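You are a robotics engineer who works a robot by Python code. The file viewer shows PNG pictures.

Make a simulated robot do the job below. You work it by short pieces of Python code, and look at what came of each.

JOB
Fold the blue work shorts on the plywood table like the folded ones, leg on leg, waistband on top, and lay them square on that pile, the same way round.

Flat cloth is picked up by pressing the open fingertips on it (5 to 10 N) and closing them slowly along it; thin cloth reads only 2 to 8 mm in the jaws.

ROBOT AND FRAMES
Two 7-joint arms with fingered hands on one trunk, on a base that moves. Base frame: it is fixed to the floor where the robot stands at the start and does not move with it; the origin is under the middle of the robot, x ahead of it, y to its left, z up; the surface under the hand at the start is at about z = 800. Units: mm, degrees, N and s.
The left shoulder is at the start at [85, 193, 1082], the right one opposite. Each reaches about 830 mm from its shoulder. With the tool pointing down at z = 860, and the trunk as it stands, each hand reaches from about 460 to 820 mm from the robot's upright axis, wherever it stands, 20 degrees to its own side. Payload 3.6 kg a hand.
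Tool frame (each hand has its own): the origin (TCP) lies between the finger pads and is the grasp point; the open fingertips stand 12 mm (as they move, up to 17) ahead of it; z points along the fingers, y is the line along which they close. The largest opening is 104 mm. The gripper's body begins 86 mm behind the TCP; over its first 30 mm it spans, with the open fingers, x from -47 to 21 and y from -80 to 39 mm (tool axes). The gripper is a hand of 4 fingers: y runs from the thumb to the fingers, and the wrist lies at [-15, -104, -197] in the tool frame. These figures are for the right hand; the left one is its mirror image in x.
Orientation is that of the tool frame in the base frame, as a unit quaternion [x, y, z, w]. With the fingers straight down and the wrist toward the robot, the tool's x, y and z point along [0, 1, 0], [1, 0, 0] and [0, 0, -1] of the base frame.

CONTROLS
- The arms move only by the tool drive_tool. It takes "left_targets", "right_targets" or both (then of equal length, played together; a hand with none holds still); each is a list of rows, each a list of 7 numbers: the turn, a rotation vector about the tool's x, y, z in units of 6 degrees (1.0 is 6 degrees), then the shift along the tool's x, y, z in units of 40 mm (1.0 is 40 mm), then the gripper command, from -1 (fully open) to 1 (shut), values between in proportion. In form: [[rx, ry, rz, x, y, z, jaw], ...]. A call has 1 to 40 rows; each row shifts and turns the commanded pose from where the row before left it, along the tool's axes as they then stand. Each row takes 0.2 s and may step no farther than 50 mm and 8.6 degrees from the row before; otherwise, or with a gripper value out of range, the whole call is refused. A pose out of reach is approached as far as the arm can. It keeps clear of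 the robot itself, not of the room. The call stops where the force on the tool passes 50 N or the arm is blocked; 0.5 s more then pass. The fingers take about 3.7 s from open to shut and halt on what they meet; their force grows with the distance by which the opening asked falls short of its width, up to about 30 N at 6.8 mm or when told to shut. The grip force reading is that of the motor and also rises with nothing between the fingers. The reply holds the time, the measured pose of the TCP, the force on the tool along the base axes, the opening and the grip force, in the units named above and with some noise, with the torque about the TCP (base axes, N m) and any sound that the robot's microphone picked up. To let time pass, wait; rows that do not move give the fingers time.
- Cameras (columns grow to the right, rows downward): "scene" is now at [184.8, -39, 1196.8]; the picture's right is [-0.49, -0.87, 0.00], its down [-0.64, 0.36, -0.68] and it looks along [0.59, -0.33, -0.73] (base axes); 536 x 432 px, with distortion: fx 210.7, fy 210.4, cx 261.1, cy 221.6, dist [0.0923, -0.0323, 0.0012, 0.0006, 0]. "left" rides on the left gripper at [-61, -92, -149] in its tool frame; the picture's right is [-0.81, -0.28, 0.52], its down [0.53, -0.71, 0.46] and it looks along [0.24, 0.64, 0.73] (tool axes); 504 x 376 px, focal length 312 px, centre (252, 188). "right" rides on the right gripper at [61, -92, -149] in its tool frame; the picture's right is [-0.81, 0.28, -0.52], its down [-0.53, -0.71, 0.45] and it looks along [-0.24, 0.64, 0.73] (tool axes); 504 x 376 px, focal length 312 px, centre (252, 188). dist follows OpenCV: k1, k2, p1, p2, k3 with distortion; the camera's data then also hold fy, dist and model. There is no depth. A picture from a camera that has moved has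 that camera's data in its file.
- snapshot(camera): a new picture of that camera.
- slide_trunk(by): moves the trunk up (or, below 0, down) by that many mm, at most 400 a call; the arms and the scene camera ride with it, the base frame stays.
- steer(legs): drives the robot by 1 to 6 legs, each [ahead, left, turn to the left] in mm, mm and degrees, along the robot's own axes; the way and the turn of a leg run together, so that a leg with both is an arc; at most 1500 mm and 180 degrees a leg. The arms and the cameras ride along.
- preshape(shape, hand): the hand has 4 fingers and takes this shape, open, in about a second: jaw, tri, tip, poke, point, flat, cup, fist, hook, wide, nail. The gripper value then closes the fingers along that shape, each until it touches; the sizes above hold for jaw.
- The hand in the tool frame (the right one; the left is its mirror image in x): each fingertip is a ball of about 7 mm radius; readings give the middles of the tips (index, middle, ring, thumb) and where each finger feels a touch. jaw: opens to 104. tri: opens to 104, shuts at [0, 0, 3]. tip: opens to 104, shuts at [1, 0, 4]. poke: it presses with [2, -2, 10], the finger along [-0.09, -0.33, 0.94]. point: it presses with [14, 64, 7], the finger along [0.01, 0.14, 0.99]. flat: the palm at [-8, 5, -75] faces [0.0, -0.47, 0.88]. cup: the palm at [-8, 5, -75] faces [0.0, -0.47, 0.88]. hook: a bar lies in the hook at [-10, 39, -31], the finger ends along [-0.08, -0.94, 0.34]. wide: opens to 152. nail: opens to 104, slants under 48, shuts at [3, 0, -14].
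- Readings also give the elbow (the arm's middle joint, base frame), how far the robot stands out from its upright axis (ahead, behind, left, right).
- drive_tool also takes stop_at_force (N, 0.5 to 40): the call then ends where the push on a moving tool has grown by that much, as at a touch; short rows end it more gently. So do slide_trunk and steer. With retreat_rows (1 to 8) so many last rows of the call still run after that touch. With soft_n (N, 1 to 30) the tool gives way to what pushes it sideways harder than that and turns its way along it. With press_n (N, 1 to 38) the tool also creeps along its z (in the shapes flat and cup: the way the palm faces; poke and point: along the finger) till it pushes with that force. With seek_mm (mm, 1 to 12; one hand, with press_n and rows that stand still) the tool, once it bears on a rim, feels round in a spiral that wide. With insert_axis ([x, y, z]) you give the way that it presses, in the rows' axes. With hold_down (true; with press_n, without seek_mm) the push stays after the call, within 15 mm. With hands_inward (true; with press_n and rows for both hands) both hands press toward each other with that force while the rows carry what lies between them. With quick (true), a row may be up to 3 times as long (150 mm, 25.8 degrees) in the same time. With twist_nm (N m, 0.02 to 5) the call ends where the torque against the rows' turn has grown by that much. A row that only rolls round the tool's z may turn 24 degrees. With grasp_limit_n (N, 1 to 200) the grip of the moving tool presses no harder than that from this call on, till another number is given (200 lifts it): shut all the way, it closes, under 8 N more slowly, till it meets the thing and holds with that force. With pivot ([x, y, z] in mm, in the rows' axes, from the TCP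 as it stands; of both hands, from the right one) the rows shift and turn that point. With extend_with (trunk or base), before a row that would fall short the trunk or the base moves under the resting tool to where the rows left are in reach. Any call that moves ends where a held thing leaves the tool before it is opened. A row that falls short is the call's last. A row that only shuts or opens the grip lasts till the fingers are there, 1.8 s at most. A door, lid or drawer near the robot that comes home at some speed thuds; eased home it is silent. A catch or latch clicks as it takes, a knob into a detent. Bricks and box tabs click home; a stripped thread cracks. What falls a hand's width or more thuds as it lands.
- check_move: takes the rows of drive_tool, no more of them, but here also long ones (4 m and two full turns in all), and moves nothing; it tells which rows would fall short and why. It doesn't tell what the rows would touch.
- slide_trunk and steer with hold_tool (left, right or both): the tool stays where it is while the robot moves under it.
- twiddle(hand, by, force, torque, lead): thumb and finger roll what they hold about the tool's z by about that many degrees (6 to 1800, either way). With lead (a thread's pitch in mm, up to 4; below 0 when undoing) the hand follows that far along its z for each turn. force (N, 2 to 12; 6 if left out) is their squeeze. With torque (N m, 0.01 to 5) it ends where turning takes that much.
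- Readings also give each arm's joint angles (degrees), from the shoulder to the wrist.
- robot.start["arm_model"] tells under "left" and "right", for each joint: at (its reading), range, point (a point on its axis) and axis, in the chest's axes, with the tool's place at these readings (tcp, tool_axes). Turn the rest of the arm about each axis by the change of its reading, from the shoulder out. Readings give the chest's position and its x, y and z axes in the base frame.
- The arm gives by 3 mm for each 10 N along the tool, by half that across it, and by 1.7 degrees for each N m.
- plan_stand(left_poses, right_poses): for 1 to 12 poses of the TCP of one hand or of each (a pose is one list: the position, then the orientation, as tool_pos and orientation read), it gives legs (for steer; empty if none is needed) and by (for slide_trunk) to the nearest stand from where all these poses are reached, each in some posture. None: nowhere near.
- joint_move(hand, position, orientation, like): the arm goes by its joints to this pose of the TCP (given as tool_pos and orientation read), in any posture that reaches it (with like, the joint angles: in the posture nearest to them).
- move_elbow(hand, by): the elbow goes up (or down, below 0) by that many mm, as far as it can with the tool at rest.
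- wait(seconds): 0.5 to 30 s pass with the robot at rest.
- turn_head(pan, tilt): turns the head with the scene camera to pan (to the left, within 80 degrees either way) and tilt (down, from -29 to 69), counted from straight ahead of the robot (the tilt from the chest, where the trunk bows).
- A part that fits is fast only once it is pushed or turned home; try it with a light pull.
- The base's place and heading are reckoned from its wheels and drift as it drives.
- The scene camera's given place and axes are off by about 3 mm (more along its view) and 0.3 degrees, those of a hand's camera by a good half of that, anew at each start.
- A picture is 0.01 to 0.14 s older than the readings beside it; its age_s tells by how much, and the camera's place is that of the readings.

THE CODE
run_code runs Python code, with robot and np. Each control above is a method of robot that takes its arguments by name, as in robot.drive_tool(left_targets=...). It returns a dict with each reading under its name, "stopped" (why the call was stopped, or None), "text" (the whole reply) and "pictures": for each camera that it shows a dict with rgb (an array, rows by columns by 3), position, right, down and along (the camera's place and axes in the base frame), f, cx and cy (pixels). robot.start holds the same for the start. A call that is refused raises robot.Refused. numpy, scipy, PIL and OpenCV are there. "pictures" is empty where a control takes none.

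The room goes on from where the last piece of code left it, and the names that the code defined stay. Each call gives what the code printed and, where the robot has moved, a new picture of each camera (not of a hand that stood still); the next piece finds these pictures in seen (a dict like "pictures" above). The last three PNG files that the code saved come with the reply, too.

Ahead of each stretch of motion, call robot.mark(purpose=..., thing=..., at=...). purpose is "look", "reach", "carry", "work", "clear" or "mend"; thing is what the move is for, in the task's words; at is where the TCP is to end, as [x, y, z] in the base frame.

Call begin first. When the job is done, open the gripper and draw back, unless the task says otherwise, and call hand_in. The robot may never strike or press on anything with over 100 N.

Request:
begin()

```text
The code runs in /workdir/runs/start0.
t: 0.0
left_tool_pos: [482.4, -48.1, 1043.3]
left_orientation: [0.706, 0.708, 0.001, -0.002]
left_force: [0.0, 0.0, 0.0]
left_moment: [0.0, 0.0, 0.0]
left_width: 103.7
left_finger_force: 0.0
left_shape: jaw
left_fingertips: [[-6.3, 57.3, 3.6], [10.9, 58.2, 4.1], [27.5, 60.3, -0.1], [-0.6, -59.3, 2.5]]
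left_joint angles: [145.2, 16.3, -82.6, 107.2, 76.8, -97.2, 89.1]
left_elbow: [369.0, 252.0, 1198.0]
right_tool_pos: [331.9, -396.0, 1059.8]
right_orientation: [0.707, 0.707, 0.001, 0.001]
right_force: [0.0, 0.0, 0.0]
right_moment: [0.0, 0.0, 0.0]
right_width: 103.7
right_finger_force: 0.0
right_shape: jaw
right_fingertips: [[6.4, 58.7, 2.7], [-10.8, 58.8, 4.2], [-27.9, 58.5, 0.0], [0.1, -59.3, 2.0]]
right_joint angles: [82.2, 137.0, -34.2, 128.4, 123.0, -52.3, 7.3]
right_elbow: [-62.0, -417.0, 1243.0]
trunk travel left (down, up): [-312.0, 224.0]
robot x, y, heading: [1.2, -2.2, -0.3]
stands out: [560.0, 280.0, 310.0, 490.0]
chest position: [68.1, 0.0, 1092.7]
chest axes: [[0.8323, 0.0, -0.5543], [0.0, 1.0, 0.0], [0.5543, 0.0, 0.8323]]
head pan, tilt: [-29.4, 47.1]
at 0 s; pictures: scene, right, left
```

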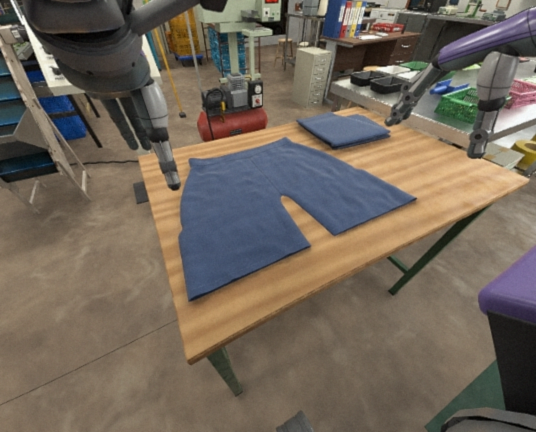

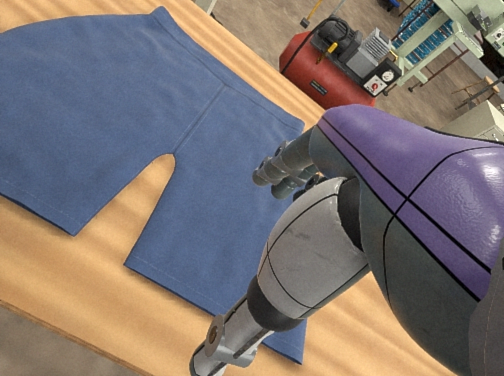

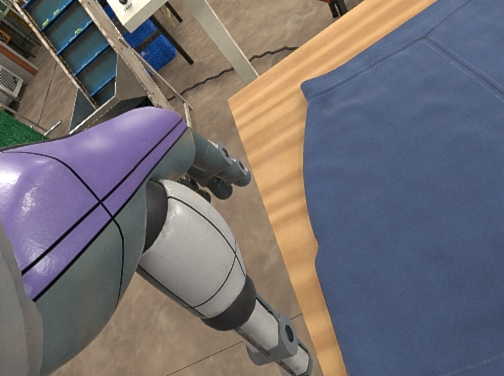

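```python
import numpy as np, cv2, json
from PIL import Image
st=robot.start
print(st.keys())
for k,p in st['pictures'].items():
    print(k,{a:(b if a!='rgb' else b.shape) for a,b in p.items()})
print(st['arm_model'])
im=st['pictures']['scene']['rgb']
Image.fromarray(im).resize((536*3,432*3),Image.BICUBIC).save('s.png')
Image.fromarray(im[90:180,270:420]).resize((150*8,90*8),Image.BICUBIC).save('s2.png')
import os;print(os.listdir('.'))
```

```text
dict_keys(['stopped', 'text', 't', 'left_tool_pos', 'left_orientation', 'left_force', 'left_moment', 'left_width', 'left_finger_force', 'left_shape', 'left_fingertips', 'left_joint angles', 'left_elbow', 'right_tool_pos', 'right_orientation', 'right_force', 'right_moment', 'right_width', 'right_finger_force', 'right_shape', 'right_fingertips', 'right_joint angles', 'right_elbow', 'trunk travel left (down, up)', 'robot x, y, heading', 'stands out', 'chest position', 'chest axes', 'head pan, tilt', 'pictures', 'arm_model'])
scene {'position': array([ 184.8,  -39. , 1196.8]), 'right': array([-0.491 , -0.8711,  0.    ]), 'down': array([-0.6381,  0.3596, -0.6808]), 'along': array([ 0.5931, -0.3343, -0.7324]), 'f': 210.7, 'cx': 261.1, 'cy': 221.6, 'fy': 210.4, 'dist': array([ 0.0923, -0.0323,  0.0012,  0.0006,  0.    ]), 'model': 'radial', 'age_s': 0.071, 'rgb': (432, 536, 3)}
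right {'position': array([ 240.1, -335.5, 1208.9]), 'right': array([ 0.2758, -0.811 ,  0.5159]), 'down': array([-0.7138, -0.5323, -0.4552]), 'along': array([ 0.6437, -0.2427, -0.7257]), 'f': 312.5, 'cx': 252.0, 'cy': 188.0, 'age_s': 0.086, 'rgb': (376, 504, 3)}
left {'position': array([ 391.6, -110. , 1193.4]), 'right': array([-0.2765, -0.8088, -0.5189]), 'down': array([-0.7162,  0.5334, -0.4499]), 'along': array([ 0.6408,  0.2472, -0.7268]), 'f': 312.5, 'cx': 252.0, 'cy': 188.0, 'age_s': 0.071, 'rgb': (376, 504, 3)}
{'left': {'at': [145.24, 16.3, -82.64, 107.19, 76.79, -97.23, 89.12], 'range': [[-66.0, 170.0], [-23.0, 147.0], [-147.0, 147.0], [2.0, 144.0], [-164.0, 164.0], [-115.0, 115.0], [-172.0, 172.0]], 'point': [[20.0, 124.6, 0.0], [20.0, 192.6, 0.0], [71.2, 218.9, 73.8], [192.3, 252.4, 254.8], [197.8, 160.6, 284.5], [176.1, -33.8, 295.3], [228.0, -33.6, 276.9]], 'axis': [[0.0, -1.0, 0.0], [-0.8215, 0.0, 0.5702], [-0.5473, -0.2806, -0.7885], [0.8353, -0.1229, -0.5359], [0.1106, 0.9923, -0.0552], [-0.3335, -0.0152, -0.9426], [-0.9427, -0.0032, 0.3336]], 'slides': [False, False, False, False, False, False, False], 'tcp': [372.2, -48.1, 188.5], 'tool_axes': [[-0.003, 1.0, 0.0012], [0.8338, 0.0019, 0.5521], [0.5521, 0.0026, -0.8338]]}, 'right': {'at': [82.18, 137.02, -34.2, 128.43, 122.97, -52.32, 7.34], 'range': [[-66.0, 170.0], [-23.0, 147.0], [-147.0, 147.0], [2.0, 144.0], [-164.0, 164.0], [-115.0, 115.0], [-172.0, 172.0]], 'point': [[20.0, -124.6, 0.0], [20.0, -192.6, 0.0], [-47.8, -256.4, 9.3], [-191.8, -417.3, 53.4], [-122.4, -431.0, 119.3], [41.4, -411.1, 224.9], [93.3, -411.1, 206.7]], 'axis': [[0.0, -1.0, 0.0], [-0.1361, 0.0, -0.9907], [-0.7248, -0.6817, 0.0996], [-0.482, 0.6051, 0.6337], [0.8361, 0.1015, 0.5391], [0.0426, -0.9918, 0.1207], [0.9439, 0.0004, -0.3302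]], 'slides': [False, False, False, False, False, False, False], 'tcp': [237.7, -396.0, 118.8], 'tool_axes': [[-0.0005, 1.0, -0.0002], [0.8318, 0.0005, 0.5551], [0.5551, 0.0001, -0.8318]]}}
['now.json', '.link', '.new', '.mark', 's.png', '.shown', 's2.png', 'printed.txt', 'pics']
at 0 s; pictures: s.png, s2.png
```

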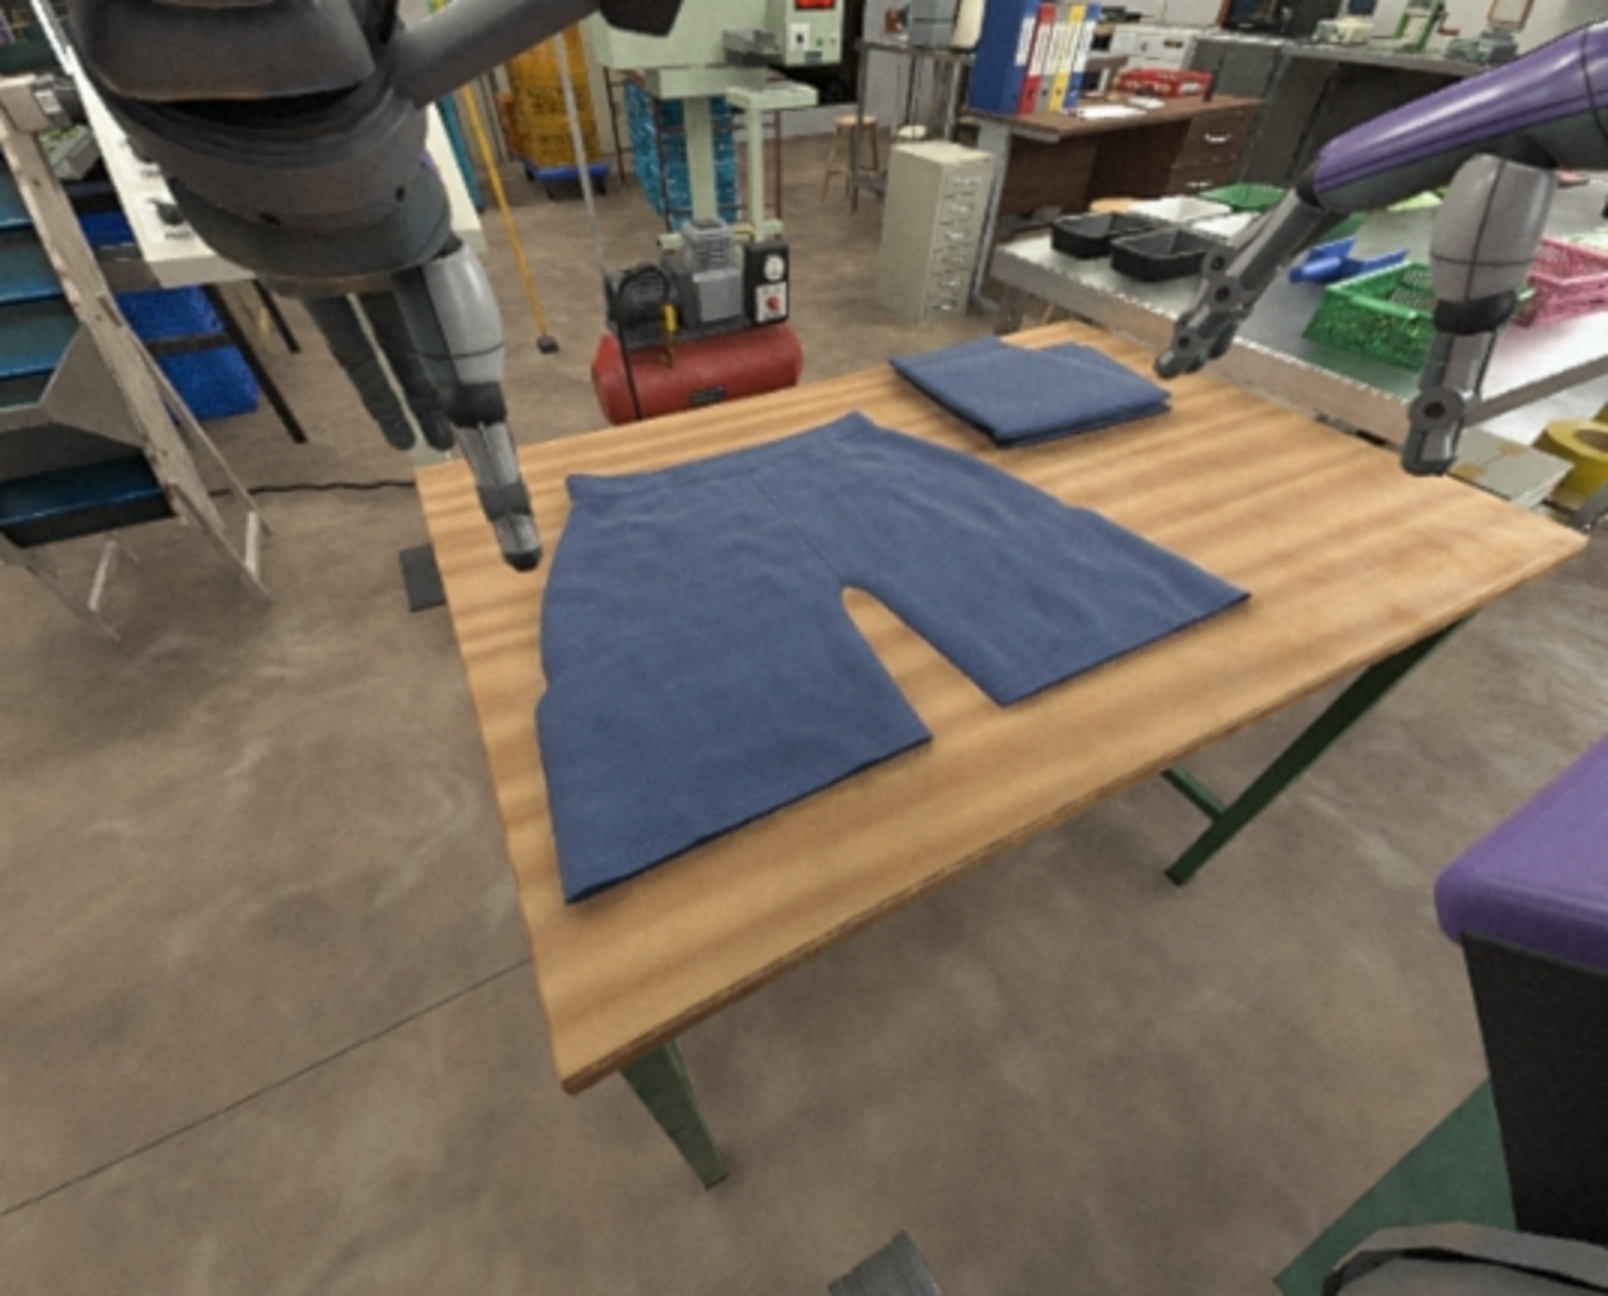

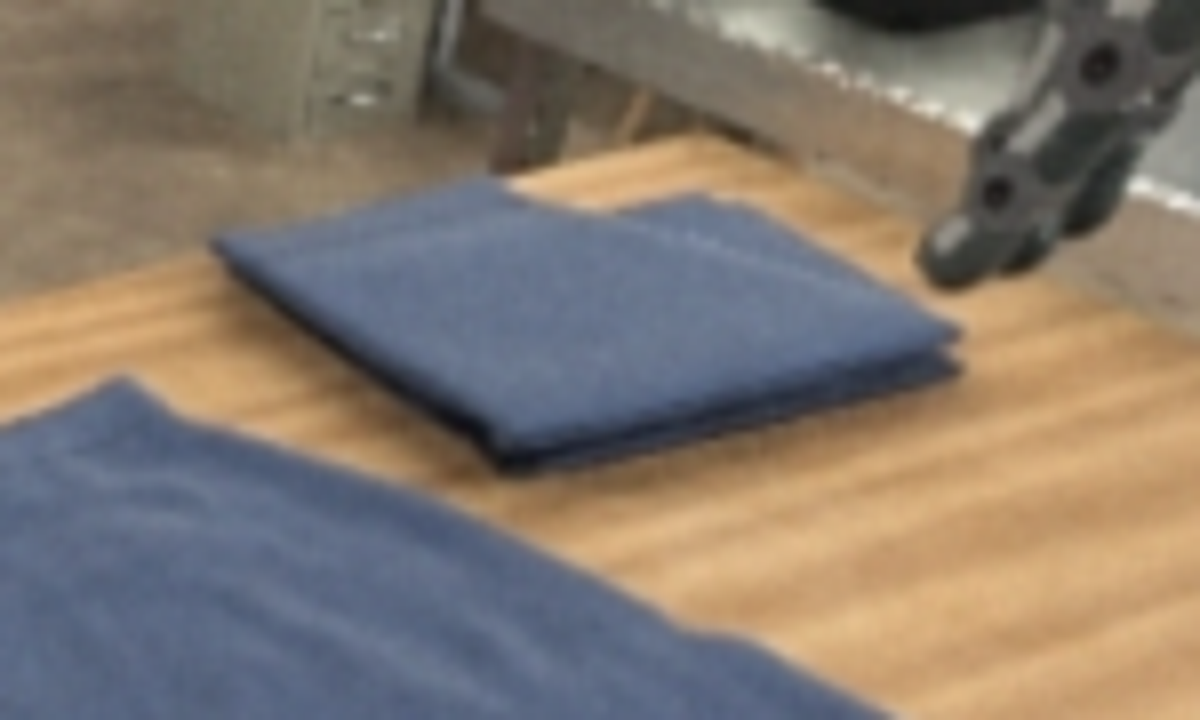

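```python
def proj(p,P):
    P=np.asarray(P,float); d=P-p['position']
    z=d@p['along']; x=d@p['right']/z; y=d@p['down']/z
    if 'dist' in p and p['dist'] is not None:
        k1,k2,p1,p2,k3=p['dist']; r2=x*x+y*y
        r2c=np.minimum(r2,3.2)
        s=1+k1*r2c+k2*r2c**2+k3*r2c**3
        x,y=x*s+2*p1*x*y+p2*(r2+2*x*x), y*s+p1*(r2+2*y*y)+2*p2*x*y
    u=p['f']*x+p['cx']; v=p.get('fy',p['f'])*y+p['cy']
    u=np.where(z>1,u,-1e4); v=np.where(z>1,v,-1e4)
    return np.stack([u,v],-1)
def ray(p,u,v):
    if 'dist' in p and p['dist'] is not None:
        K=np.array([[p['f'],0,p['cx']],[0,p.get('fy',p['f']),p['cy']],[0,0,1.]])
        x,y=cv2.undistortPointsIter(np.array([[[u,v]]],float),K,np.array(p['dist'],float),None,None,(3,50,1e-9))[0,0]
    else: x=(u-p['cx'])/p['f']; y=(v-p['cy'])/p['f']
    d=p['along']+x*p['right']+y*p['down']; return d/np.linalg.norm(d)
def hit(p,u,v,z=800):
    d=ray(p,u,v); return p['position']+d*(z-p['position'][2])/d[2]
def tri(obs):
    A=np.zeros((3,3));b=np.zeros(3)
    for p,u,v in obs:
        d=ray(p,u,v);M=np.eye(3)-np.outer(d,d);A+=M;b+=M@p['position']
    X=np.linalg.solve(A,b)
    return X,[np.round(proj(p,X)-[u,v],1) for p,u,v in obs]
def ortho(p,z=800,xr=(200,1100),yr=(-1100,150),s=1.0,grid=100,name=None):
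    xs=np.arange(xr[1],xr[0],-1/s); ys=np.arange(yr[1],yr[0],-1/s)
    Y,X=np.meshgrid(ys,xs); P=np.stack([X,Y,np.full_like(X,z)],-1)
    uv=proj(p,P).astype(np.float32)
    o=cv2.remap(np.ascontiguousarray(p['rgb']),uv[...,0],uv[...,1],cv2.INTER_CUBIC)
    if grid:
        o2=o.copy()
        for x in range(int(np.ceil(xr[0]/grid)*grid),int(xr[1])+1,grid):
            r=int((xr[1]-x)*s); cv2.line(o2,(0,r),(o.shape[1],r),(255,255,255),1)
        for y in range(int(np.ceil(yr[0]/grid)*grid),int(yr[1])+1,grid):
            c=int((yr[1]-y)*s); cv2.line(o2,(c,0),(c,o.shape[0]),(255,255,255),1)
        o=cv2.addWeighted(o,0.75,o2,0.25,0)
        for x in range(int(np.ceil(xr[0]/grid)*grid),int(xr[1])+1,grid):
            cv2.putText(o,str(x),(2,int((xr[1]-x)*s)-2),0,0.4,(255,255,0),1)
        for y in range(int(np.ceil(yr[0]/grid)*grid),int(yr[1])+1,grid):
            cv2.putText(o,str(y),(int((yr[1]-y)*s)+2,12),0,0.4,(255,255,0),1)
    if name: Image.fromarray(o).save(name)
    return o
P0=st['pictures']
ortho(P0['scene'],name='o1.png',xr=(150,1150),yr=(-1200,200));ortho(P0['right'],name='o2.png',xr=(150,1150),yr=(-1200,200));ortho(P0['left'],name='o3.png',xr=(150,1150),yr=(-1200,200))
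print(tri([(P0['scene'],189.5,158.7),(P0['right'],162,6),(P0['left'],302,83)]))
print(tri([(P0['scene'],310.5,246),(P0['right'],74,236)]))
print(tri([(P0['scene'],334.7,235.3),(P0['right'],123,265)]))
print(tri([(P0['scene'],416.5,198.5),(P0['right'],302,365)]))
print(tri([(P0['scene'],138.5,155.5),(P0['left'],228,100)]))
```

```text
(array([ 864.2716227 , -144.67397436,  818.8605848 ]), [array([-0.7, -1.1]), array([0. , 1.1]), array([0.6, 1. ])])
(array([ 383.53043921, -283.32419096,  797.19559021]), [array([0.3, 0.3]), array([ 0.3, -0.7])])
(array([ 378.36541176, -350.44433184,  801.75061486]), [array([0.3, 0.3]), array([ 0.3, -0.8])])
(array([ 374.34493288, -647.98733853,  790.8273703 ]), [array([0.9, 0.6]), array([ 0.2, -2. ])])
(array([ 9.94446461e+02, -7.72119821e-01,  8.00094916e+02]), [array([-0.9, -0.5]), array([1.2, 0.1])])
at 0 s; pictures: o1.png, o2.png, o3.png
```

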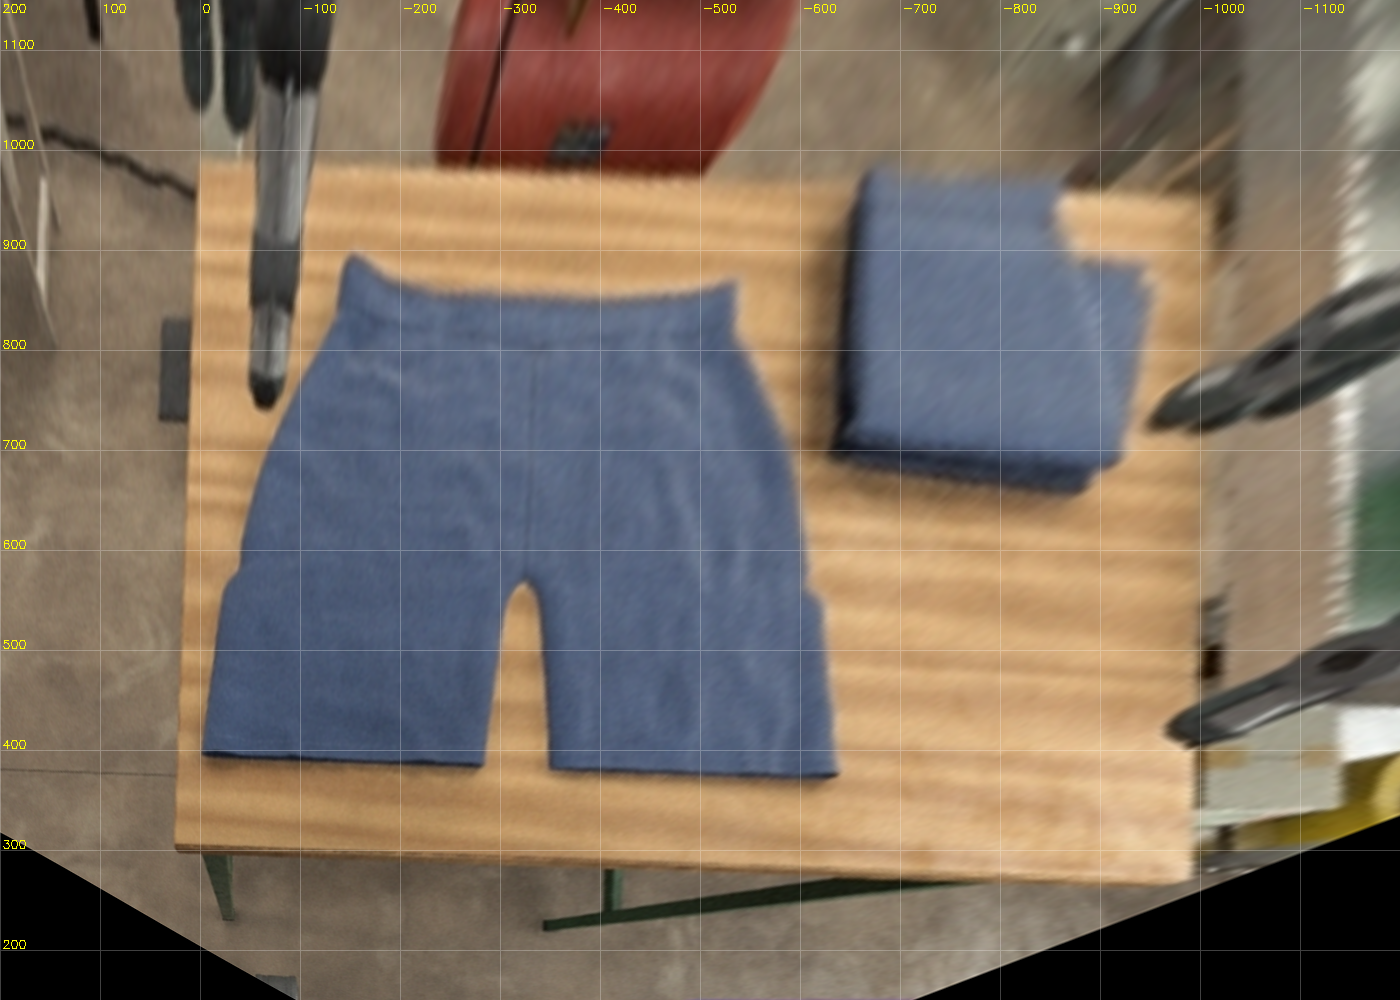

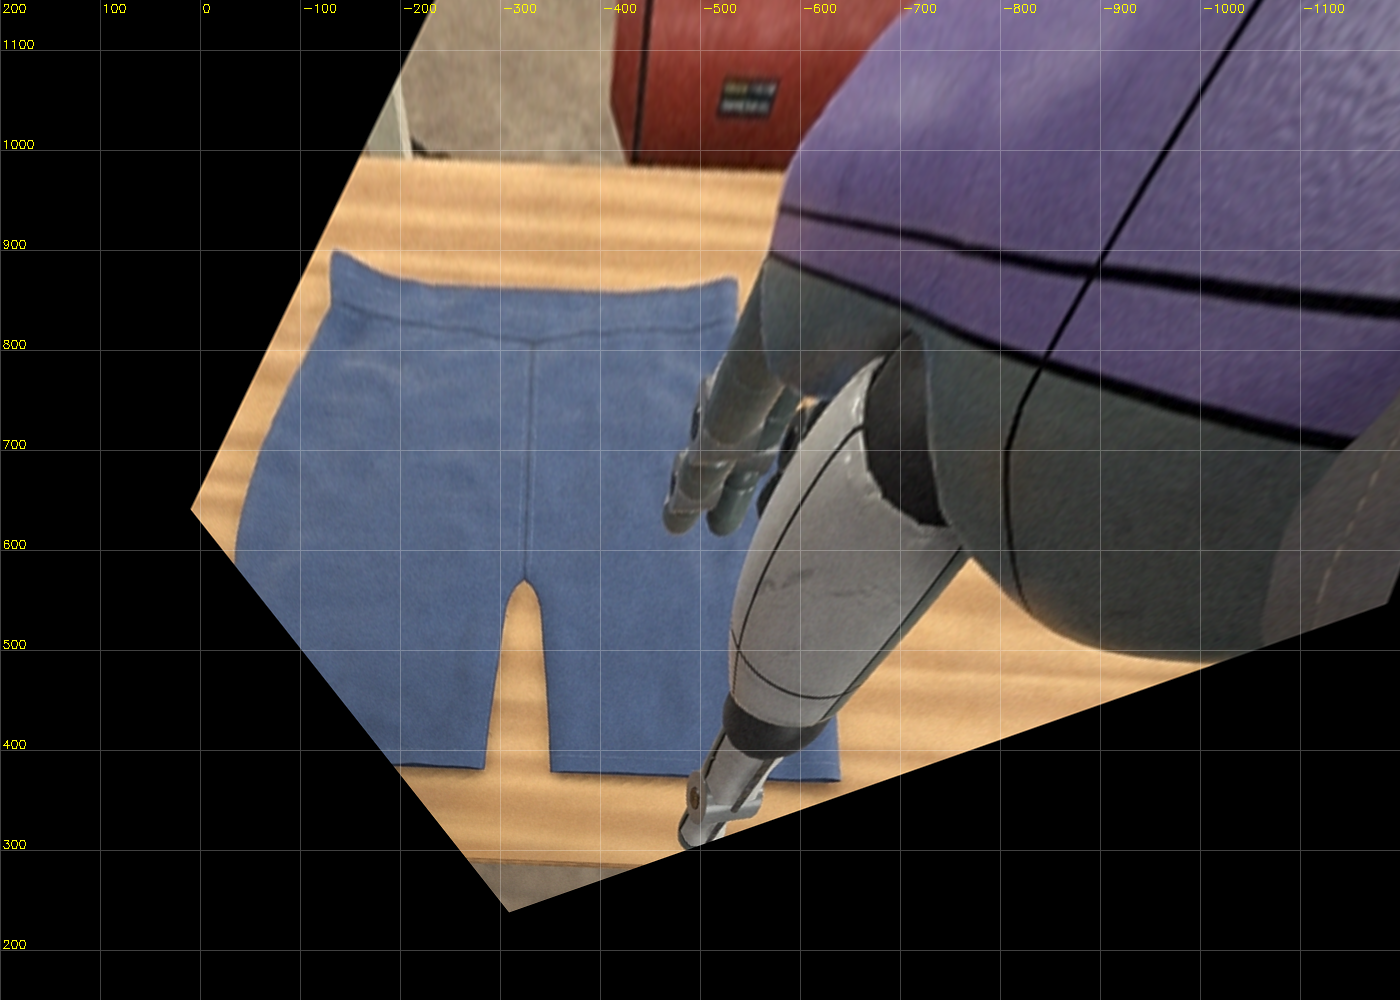

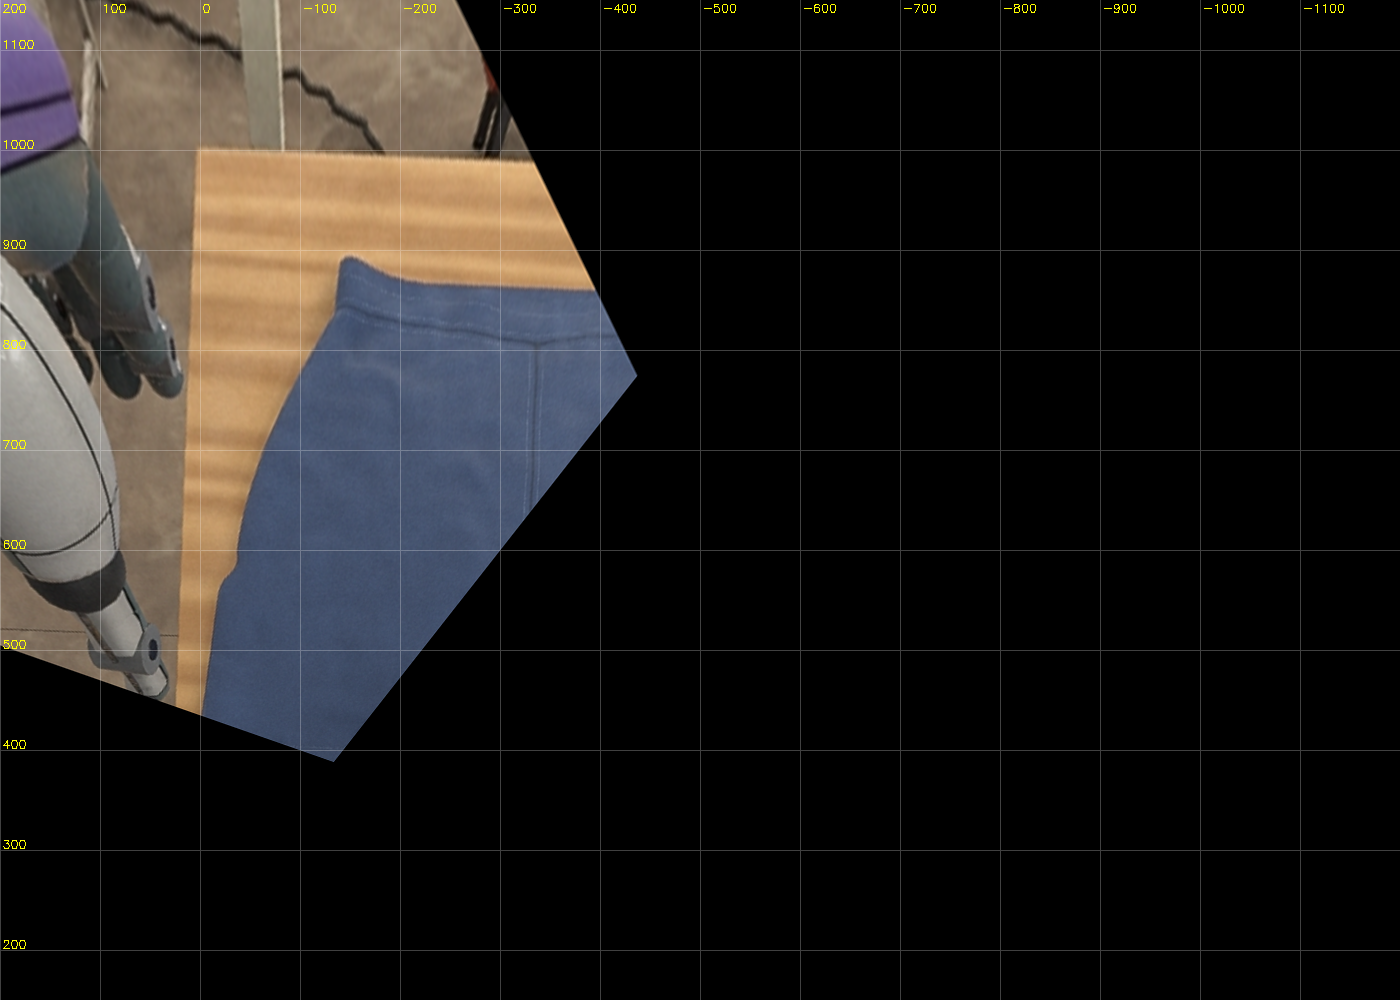

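```python
def snap(cam,n=6):
    acc=[]
    for i in range(n):
        r=robot.snapshot(camera=cam)
        p=r['pictures'][cam] if 'pictures' in r else r
        acc.append(p['rgb'].astype(float))
    p=dict(p); p['rgb']=np.clip(np.mean(acc,0),0,255).astype(np.uint8); return p
S0={c:snap(c) for c in ['scene','left','right']}
def crop(p,u0,v0,u1,v1,s,name,gain=1.0):
    a=np.clip(p['rgb'][v0:v1,u0:u1].astype(float)*gain,0,255).astype(np.uint8)
    Image.fromarray(a).resize(((u1-u0)*s,(v1-v0)*s),Image.LANCZOS).save(name)
crop(S0['scene'],285,100,405,160,11,'a.png',1.5)
crop(S0['right'],0,0,504,376,3,'b.png',1.2)
crop(S0['left'],200,0,504,376,3,'c.png',1.3)
p=S0['scene']
for nm,u,v,zs in [('base bit',301,411,[100,200,300]),('ladder foot',88,199,[0]),('ladder foot2',38,212,[0]),('leg',238,395,[0]),('leg r',392,294,[0]),('purple',480,295,[900,1000,1050]),('bit',445,420,[200,400,600,800]),('mat',426,427,[0]),('mat2',496,360,[0])]:
    print(nm,[np.round(hit(p,u,v,z)) for z in zs])
print(open('now.json').read()[:300] if False else '')
print([m for m in dir(robot) if not m.startswith('_')])
```

```text
base bit [array([ 152., -192.,  100.]), array([ 155., -178.,  200.]), array([ 158., -164.,  300.])]
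ladder foot [array([2076.,  529.,    0.])]
ladder foot2 [array([2081.,  850.,    0.])]
leg [array([320.,  -1.,   0.])]
leg r [array([ 295., -959.,    0.])]
purple [array([ 155., -371.,  900.]), array([ 165., -259., 1000.]), array([ 170., -203., 1050.])]
bit [array([ -92., -584.,  200.]), array([ -36., -475.,  400.]), array([  19., -365.,  600.]), array([  75., -256.,  800.])]
mat [array([-123., -608.,    0.])]
mat2 [array([ -138., -1102.,     0.])]

['Refused', 'start']
at 0 s; pictures: a.png, b.png, c.png
```

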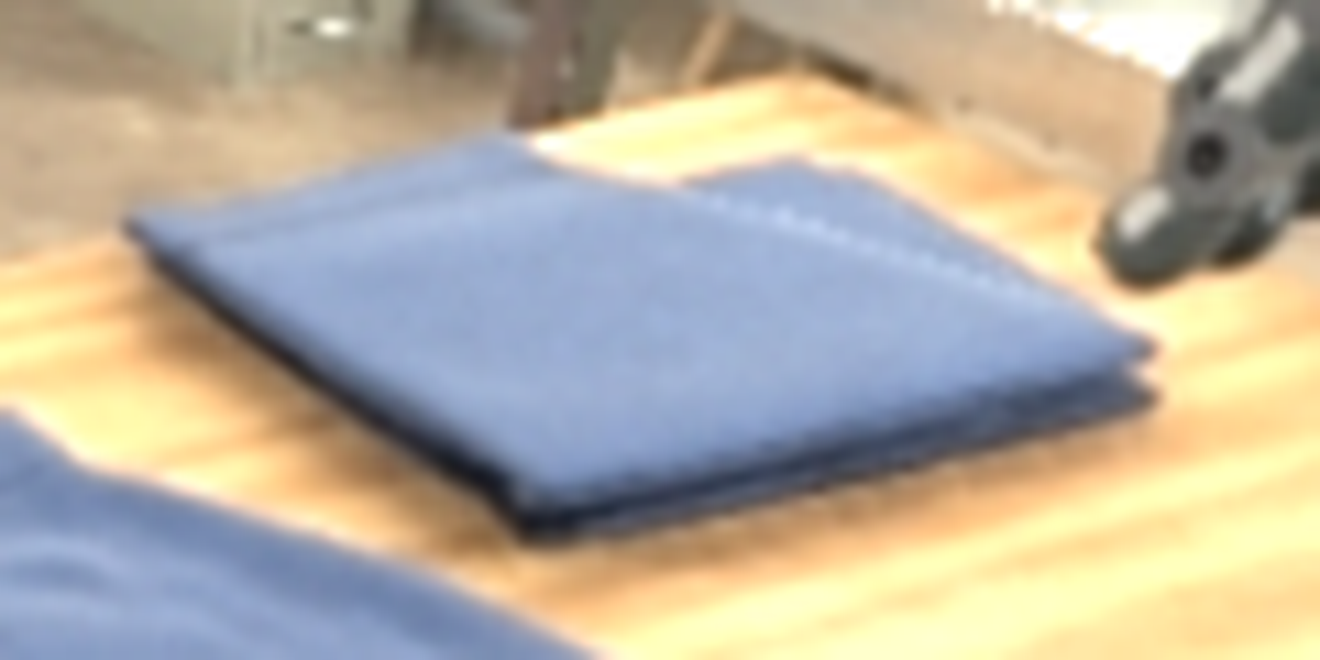

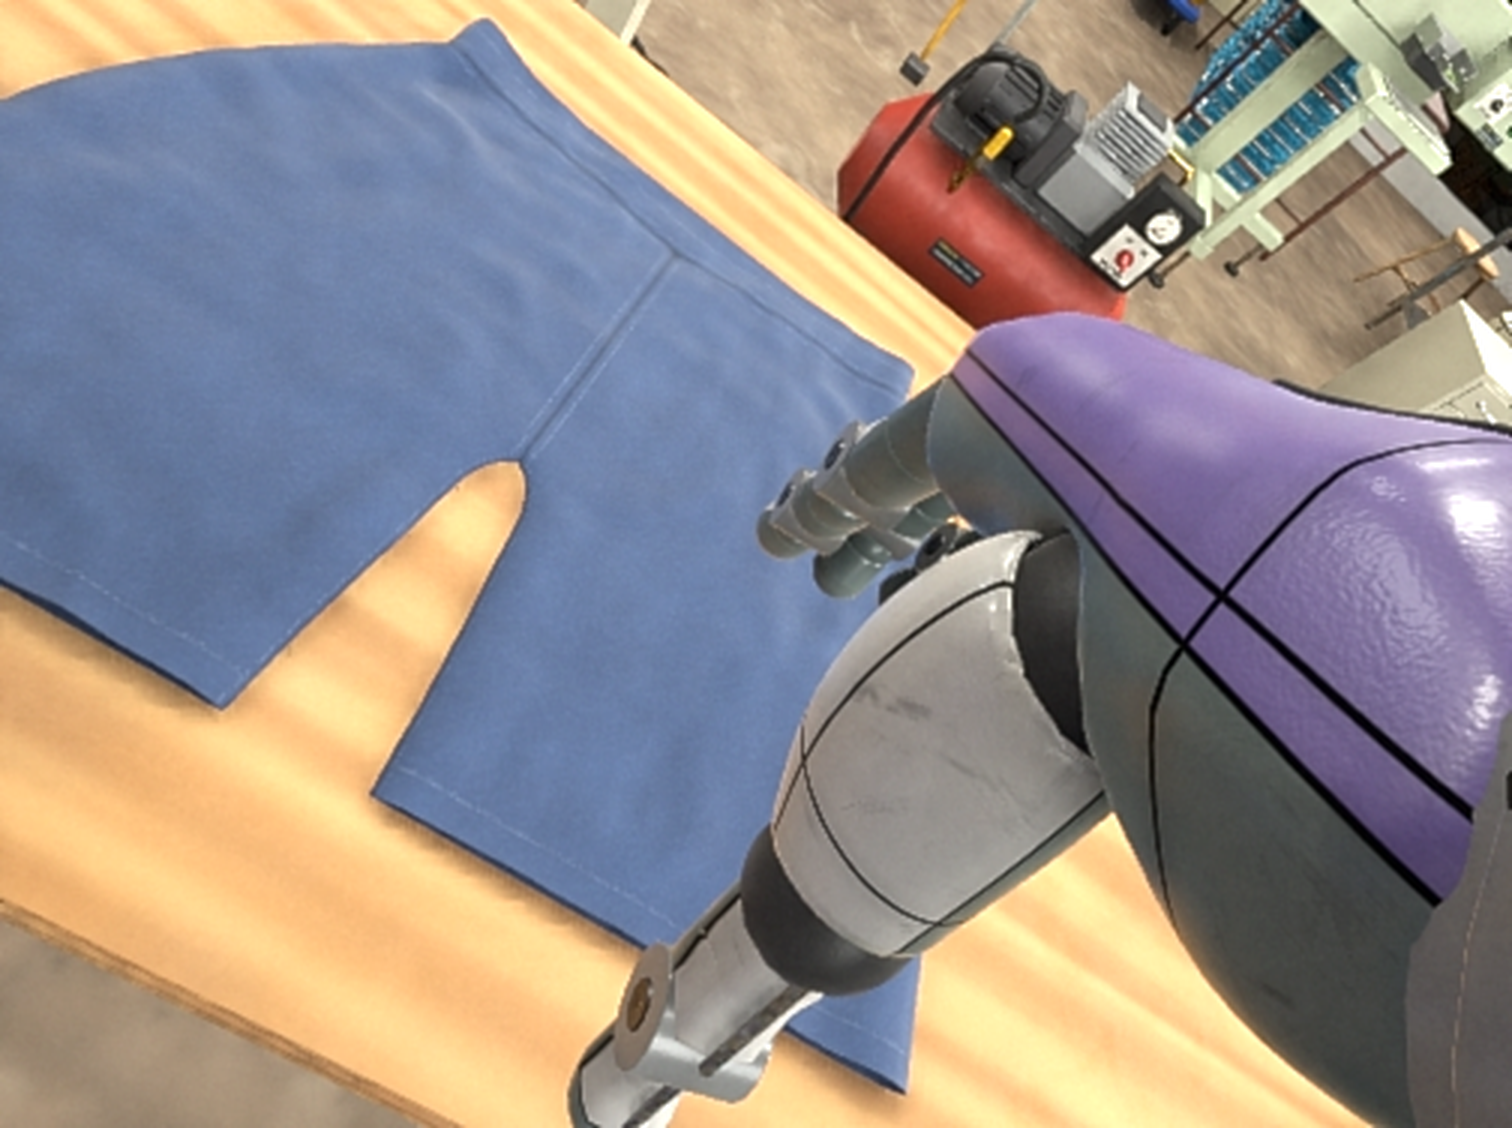

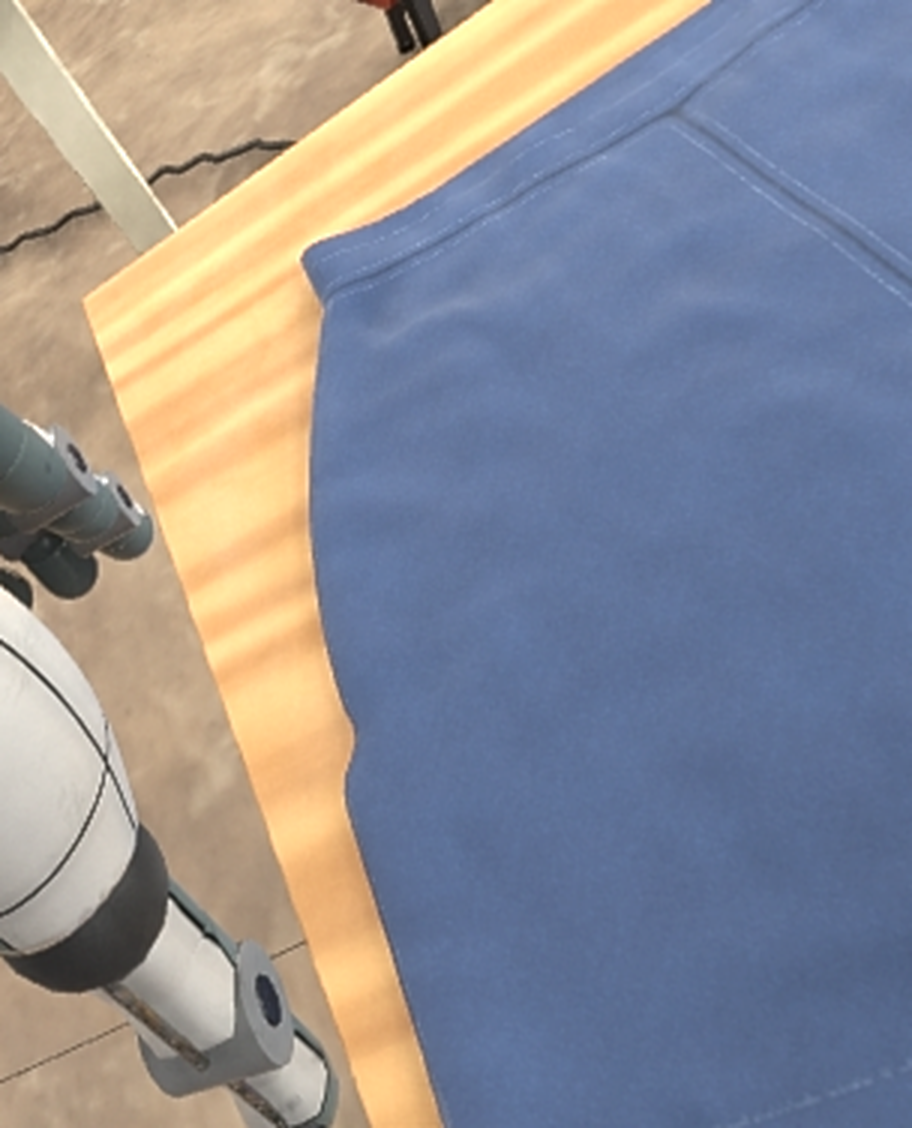

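```python
from scipy.spatial.transform import Rotation as Ro, Slerp
from scipy.optimize import least_squares
AM=st['arm_model']
R0=np.array([[0,1,0],[1,0,0],[0,0,-1.]]).T
def Rz(a): return Ro.from_euler('z',a,degrees=True).as_matrix()
def Rx(a): return Ro.from_euler('x',a,degrees=True).as_matrix()
def Ry(a): return Ro.from_euler('y',a,degrees=True).as_matrix()
def ori(yaw=0,pitch=0,roll=0):
    # yaw about up; pitch>0: fingers point toward tool +y (away from the wrist side); roll about the base x axis afterwards (>0: fingers point to +y)
    return Rx(roll)@Rz(yaw)@Ry(-pitch)@R0
def rod(a,t):
    K=np.array([[0,-a[2],a[1]],[a[2],0,-a[0]],[-a[1],a[0],0]]); return np.eye(3)+np.sin(t)*K+(1-np.cos(t))*K@K
CH_p=np.array(st['chest position']); CH_R=np.array(st['chest axes']).T
def fk(h,q):
    m=AM[h]; R=np.eye(3); t=np.zeros(3); pts=[];ax=[]
    for i in range(7):
        a=np.array(m['axis'][i]);a=a/np.linalg.norm(a); p=np.array(m['point'][i])
        pts.append(R@p+t); ax.append(R@a)
        Ri=rod(a,np.radians(q[i]-m['at'][i])); t=t+R@(p-Ri@p); R=R@Ri
    return R@np.array(m['tcp'])+t, R@np.array(m['tool_axes']).T, np.array(pts), np.array(ax)
def ik(h,p,R,q0,chp=None,chR=None,it=60,null=0.15):
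    chp=CH_p if chp is None else chp; chR=CH_R if chR is None else chR
    pc=chR.T@(p-chp); Rc=chR.T@R; rg=np.array(AM[h]['range']); q=np.array(q0,float); mid=rg.mean(1); half=(rg[:,1]-rg[:,0])/2
    for k in range(it):
        P,Rr,pts,ax=fk(h,q)
        e=np.r_[pc-P,200*Ro.from_matrix(Rc@Rr.T).as_rotvec()]
        J=np.vstack([np.cross(ax,P-pts).T,200*ax.T])
        Jp=J.T@np.linalg.inv(J@J.T+100*np.eye(6))
        s=(q-mid)/half; g=-s**5/half*100*(null if k<it-10 else 0)
        dq=Jp@e+(np.eye(7)-np.linalg.pinv(J)@J)@g
        mx=np.abs(dq).max()
        if mx>0.3: dq*=0.3/mx
        q=np.clip(q+np.degrees(dq),rg[:,0],rg[:,1])
    P,Rr,pts,ax=fk(h,q); err=np.linalg.norm(np.r_[pc-P,200*Ro.from_matrix(Rc@Rr.T).as_rotvec()])
    return q,err,np.minimum(q-rg[:,0],rg[:,1]-q).min(),(chR@pts.T).T+chp
def cur(r,h): return np.array(r[h+'_tool_pos'],float),Ro.from_quat(r[h+'_orientation']).as_matrix()
def rows_from(p,R,poses):
    out=[]
    for p2,R2,j in poses:
        w=Ro.from_matrix(R.T@R2).as_rotvec(degrees=True)/6; d=R.T@(np.asarray(p2,float)-p)/40
        out.append([*map(float,w),*map(float,d),float(j)]); p,R=np.asarray(p2,float),R2
    return out
def rel(stand,p,R):
    Rr=Rz(-stand[2]); return Rr@(np.asarray(p,float)-[stand[0],stand[1],0]),Rr@R
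def chk(stand,L=None,Rr=None,state=None):
    state=state or last
    b=state['robot x, y, heading']; kw={}
    for h,ps in (('left',L),('right',Rr)):
        if ps is None: continue
        o=[]
        for p,R in ps:
            p,R=rel(stand,p,R); o.append((Rz(b[2])@p+[b[0],b[1],0],Rz(b[2])@R,-1))
        kw[h+'_targets']=rows_from(*cur(state,h),o)
    return robot.check_move(**kw)
last=st
r=chk((90,-330,0),L=[((450,-50,950),ori(-25)),((410,-30,805),ori(-45))],Rr=[((700,-450,1000),ori(20)),((830,-170,805),ori(45))])
print(r)
r=robot.plan_stand(left_poses=[[410,-30,805,*Ro.from_matrix(ori(-45)).as_quat()]],right_poses=[[830,-170,805,*Ro.from_matrix(ori(45)).as_quat()]])
print(r)
r=robot.plan_stand(left_poses=[[830,-170,805,*Ro.from_matrix(ori(-45)).as_quat()]],right_poses=[[410,-30,805,*Ro.from_matrix(ori(0)).as_quat()]])
print(r)
```

```text
{'stopped': None, 'text': 'left hand would fall short: row 1 (row 1: joint 4 at its end (1 is at the shoulder); short by 101.0 mm and 7.0 degrees; another posture of the arm reaches the last pose; with extend_with the robot looks for a place from which the rows are in reach)\nright hand would fall short: row 2 (row 2: the arm is stretched; short by 69.0 mm and 5.0 degrees; no clear posture reaches the last pose from here; it does with the base 71.0 mm ahead and 71.0 to the left and the trunk moved by -150.0; with extend_with the robot looks for a place from which the rows are in reach)\nleft fingertips at the last pose, as now bent (base frame): [[359.0, 250.0, 802.0], [372.0, 262.0, 801.0], [385.0, 273.0, 805.0], [281.0, 338.0, 803.0]]\nright fingertips at the last pose, as now bent (base frame): [[778.0, 199.0, 801.0], [791.0, 188.0, 800.0], [803.0, 176.0, 804.0], [699.0, 113.0, 802.0]]', 'left hand would fall short': 'row 1 (row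 1: joint 4 at its end (1 is at the shoulder); short by 101.0 mm and 7.0 degrees; another posture of the arm reaches the last pose; with extend_with the robot looks for a place from which the rows are in reach)', 'right hand would fall short': 'row 2 (row 2: the arm is stretched; short by 69.0 mm and 5.0 degrees; no clear posture reaches the last pose from here; it does with the base 71.0 mm ahead and 71.0 to the left and the trunk moved by -150.0; with extend_with the robot looks for a place from which the rows are in reach)', 'left fingertips at the last pose, as now bent (base frame)': [[359.0, 250.0, 802.0], [372.0, 262.0, 801.0], [385.0, 273.0, 805.0], [281.0, 338.0, 803.0]], 'right fingertips at the last pose, as now bent (base frame)': [[778.0, 199.0, 801.0], [791.0, 188.0, 800.0], [803.0, 176.0, 804.0], [699.0, 113.0, 802.0]], 'pictures': {}}
{'stopped': None, 'text': 'legs: [[150.0, -300.0, 0.0], [0.0, 0.0, 30.0]]\nby: 0.0', 'legs': [[150.0, -300.0, 0.0], [0.0, 0.0, 30.0]], 'by': 0.0, 'pictures': {}}
{'stopped': None, 'text': 'legs: [[600.0, 225.0, 0.0], [0.0, 0.0, -30.0]]\nby: 0.0', 'legs': [[600.0, 225.0, 0.0], [0.0, 0.0, -30.0]], 'by': 0.0, 'pictures': {}}
at 0 s; pictures: scene
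```

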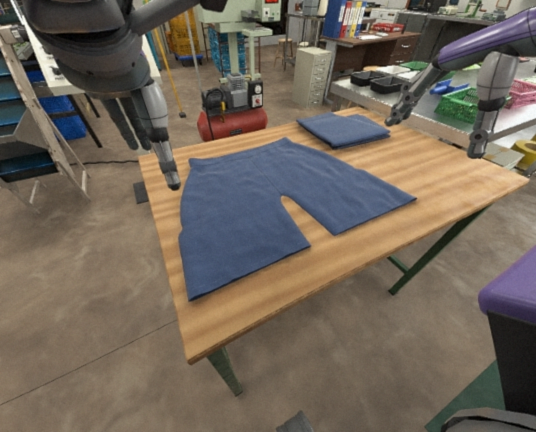

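```python
import time
rng=np.random.default_rng(0)
seeds={'left':[AM['left']['at'],[60,50,-40,90,40,-40,0],[40,70,-60,100,90,-60,30]],'right':[AM['right']['at'],[60,50,-40,90,40,-40,0],[40,70,-60,100,90,-60,30]]}
def best_ik(h,stand,p,R,sd=None):
    p,R=rel(stand,p,R); b=None
    for q0 in (sd or seeds[h]):
        q,e,m,pts=ik(h,p,R,q0,it=40)
        sc=m-5*max(0,e-1)
        if b is None or sc>b[0]: b=(sc,q,e,m,pts)
    return b
t0=time.time()
for stand in [(100,-200,0),(100,-300,15),(100,-300,30),(100,-400,30),(100,-450,45)]:
    print('stand',stand)
    for yw in (-70,-45,0,45,90):
        b=best_ik('left',stand,(420,-35,805),ori(yw)); print('  L',yw,np.round(b[1]),round(b[2],1),round(b[3]),np.round(b[4][3]))
    for yw in (30,45,70):
        b=best_ik('right',stand,(825,-165,805),ori(yw)); print('  R',yw,np.round(b[1]),round(b[2],1),round(b[3]),np.round(b[4][3]))
print(time.time()-t0)
for P in [(950,-400),(1050,-400),(1150,-400)]:
    print(P,robot.plan_stand(right_poses=[[*P,805,*Ro.from_matrix(ori(0)).as_quat()]])['text'])
```

```text
stand (100, -200, 0)
  L -70 [ 55.  83. -39. 144.  80. -49. -15.] 3.0 0 [ 127.  500. 1035.]
  L -45 [ 40.  87. -30. 144.  50. -49.  28.] 80.6 0 [ 114.  503. 1052.]
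  L 0 [  38.   61.  -34.  144.   18. -101.   68.] 149.4 0 [120. 458. 919.]
  L 45 [  20.  -15.  -25.  144.  -57. -111.   24.] 58.9 0 [ 39. 101. 785.]
  L 90 [  29.  -23.  -21.  138.  -85. -115.   51.] 47.1 0 [ 91.  61. 797.]
  R 30 [107.   0. -62.  38.  55. -56.   4.] 0.0 23 [ 387. -168. 1004.]
  R 45 [110.  -5. -57.  23.  69. -55. -26.] 0.0 18 [ 388. -143. 1023.]
  R 70 [113.  -9. -52.   7.  82. -64. -65.] 30.9 5 [ 387. -120. 1044.]
stand (100, -300, 15)
  L -70 [105.  75. -86. 127. 102. -52. -42.] 0.0 17 [ 188.  487. 1049.]
  L -45 [105.  80. -89. 137.  77. -44.  -3.] 0.0 7 [ 163.  495. 1056.]
  L 0 [ 49.  65. -33. 144.  36. -80.  52.] 46.6 0 [148. 468. 947.]
  L 45 [  95.   53.  -83.  144.   34. -115.  115.] 31.1 0 [272. 423. 983.]
  L 90 [ 126.   36. -110.  134.   74. -112.  172.] 7.4 0 [ 353.  354. 1080.]
  R 30 [103.  12. -60.  51.  47. -61.  20.] 0.0 35 [ 381. -231.  988.]
  R 45 [104.  11. -57.  45.  58. -58.  -4.] 0.0 34 [ 383. -228.  992.]
  R 70 [114.  -2. -48.   5.  78. -61. -58.] 6.1 3 [ 395. -160. 1050.]
stand (100, -300, 30)
  L -70 [107.  51. -85. 116. 101. -58. -43.] 0.0 28 [ 294.  418. 1021.]
  L -45 [108.  56. -89. 127.  80. -49.  -6.] 0.0 17 [ 276.  436. 1030.]
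  L 0 [109.  52. -93. 140.  39. -69.  65.] 0.0 4 [ 291.  421. 1024.]
  L 45 [ 123.   32. -108.  138.   45.  -99.  124.] 0.0 6 [ 365.  332. 1068.]
  L 90 [ 129.   16. -111.  122.   75. -106.  166.] 0.0 6 [ 391.  254. 1102.]
  R 30 [ 94.  37. -52.  73.  45. -67.  28.] 0.0 48 [ 322. -362.  966.]
  R 45 [ 94.  37. -49.  69.  56. -63.   6.] 0.0 52 [ 321. -363.  967.]
  R 70 [ 98.  34. -48.  54.  77. -65. -33.] 0.0 50 [ 337. -349.  982.]
stand (100, -400, 30)
  L -70 [105.  57. -80. 103. 112. -67. -63.] 0.0 41 [ 269.  439. 1026.]
  L -45 [107.  64. -85. 114.  99. -51. -33.] 0.0 30 [ 241.  461. 1038.]
  L 0 [107.  67. -89. 131.  51. -55.  44.] 0.0 13 [ 229.  468. 1040.]
  L 45 [114.  53. -98. 135.  39. -90. 101.] 0.0 9 [ 293.  423. 1044.]
  L 90 [ 129.   34. -112.  122.   65. -104.  149.] 0.0 11 [ 358.  344. 1096.]
  R 30 [102.  20. -57.  54.  42. -63.  29.] 0.0 43 [ 371. -277.  985.]
  R 45 [102.  20. -54.  50.  52. -60.   6.] 0.0 43 [ 370. -279.  986.]
  R 70 [107.  14. -48.  27.  72. -61. -39.] 0.0 25 [ 386. -247. 1014.]
stand (100, -450, 45)
  L -70 [108.  33. -79.  79. 112. -78. -74.] 0.0 37 [ 353.  338. 1011.]
  L -45 [107.  41. -81.  92. 104. -61. -46.] 0.0 52 [ 330.  376. 1015.]
  L 0 [110.  47. -88. 113.  63. -52.  27.] 0.0 31 [ 312.  401. 1028.]
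  L 45 [115.  38. -95. 119.  41. -80.  87.] 0.0 25 [ 345.  361. 1038.]
  L 90 [ 126.   21. -108.  107.   60.  -98.  133.] 0.0 17 [ 387.  276. 1087.]
  R 30 [ 96.  37. -51.  63.  40. -67.  35.] 0.0 48 [ 328. -360.  976.]
  R 45 [ 95.  37. -48.  61.  50. -62.  14.] 0.0 53 [ 324. -365.  975.]
  R 70 [ 99.  35. -45.  46.  70. -62. -26.] 0.0 44 [ 337. -353.  988.]
1.3986990451812744
(950, -400) legs: [[300.0, -300.0, 0.0], [0.0, 0.0, 15.0]]
by: 100.0
(1050, -400) legs: [[675.0, 225.0, 0.0]]
by: -100.0
(1150, -400) legs: [[750.0, 225.0, 0.0]]
by: -100.0
at 0 s; pictures: scene
```

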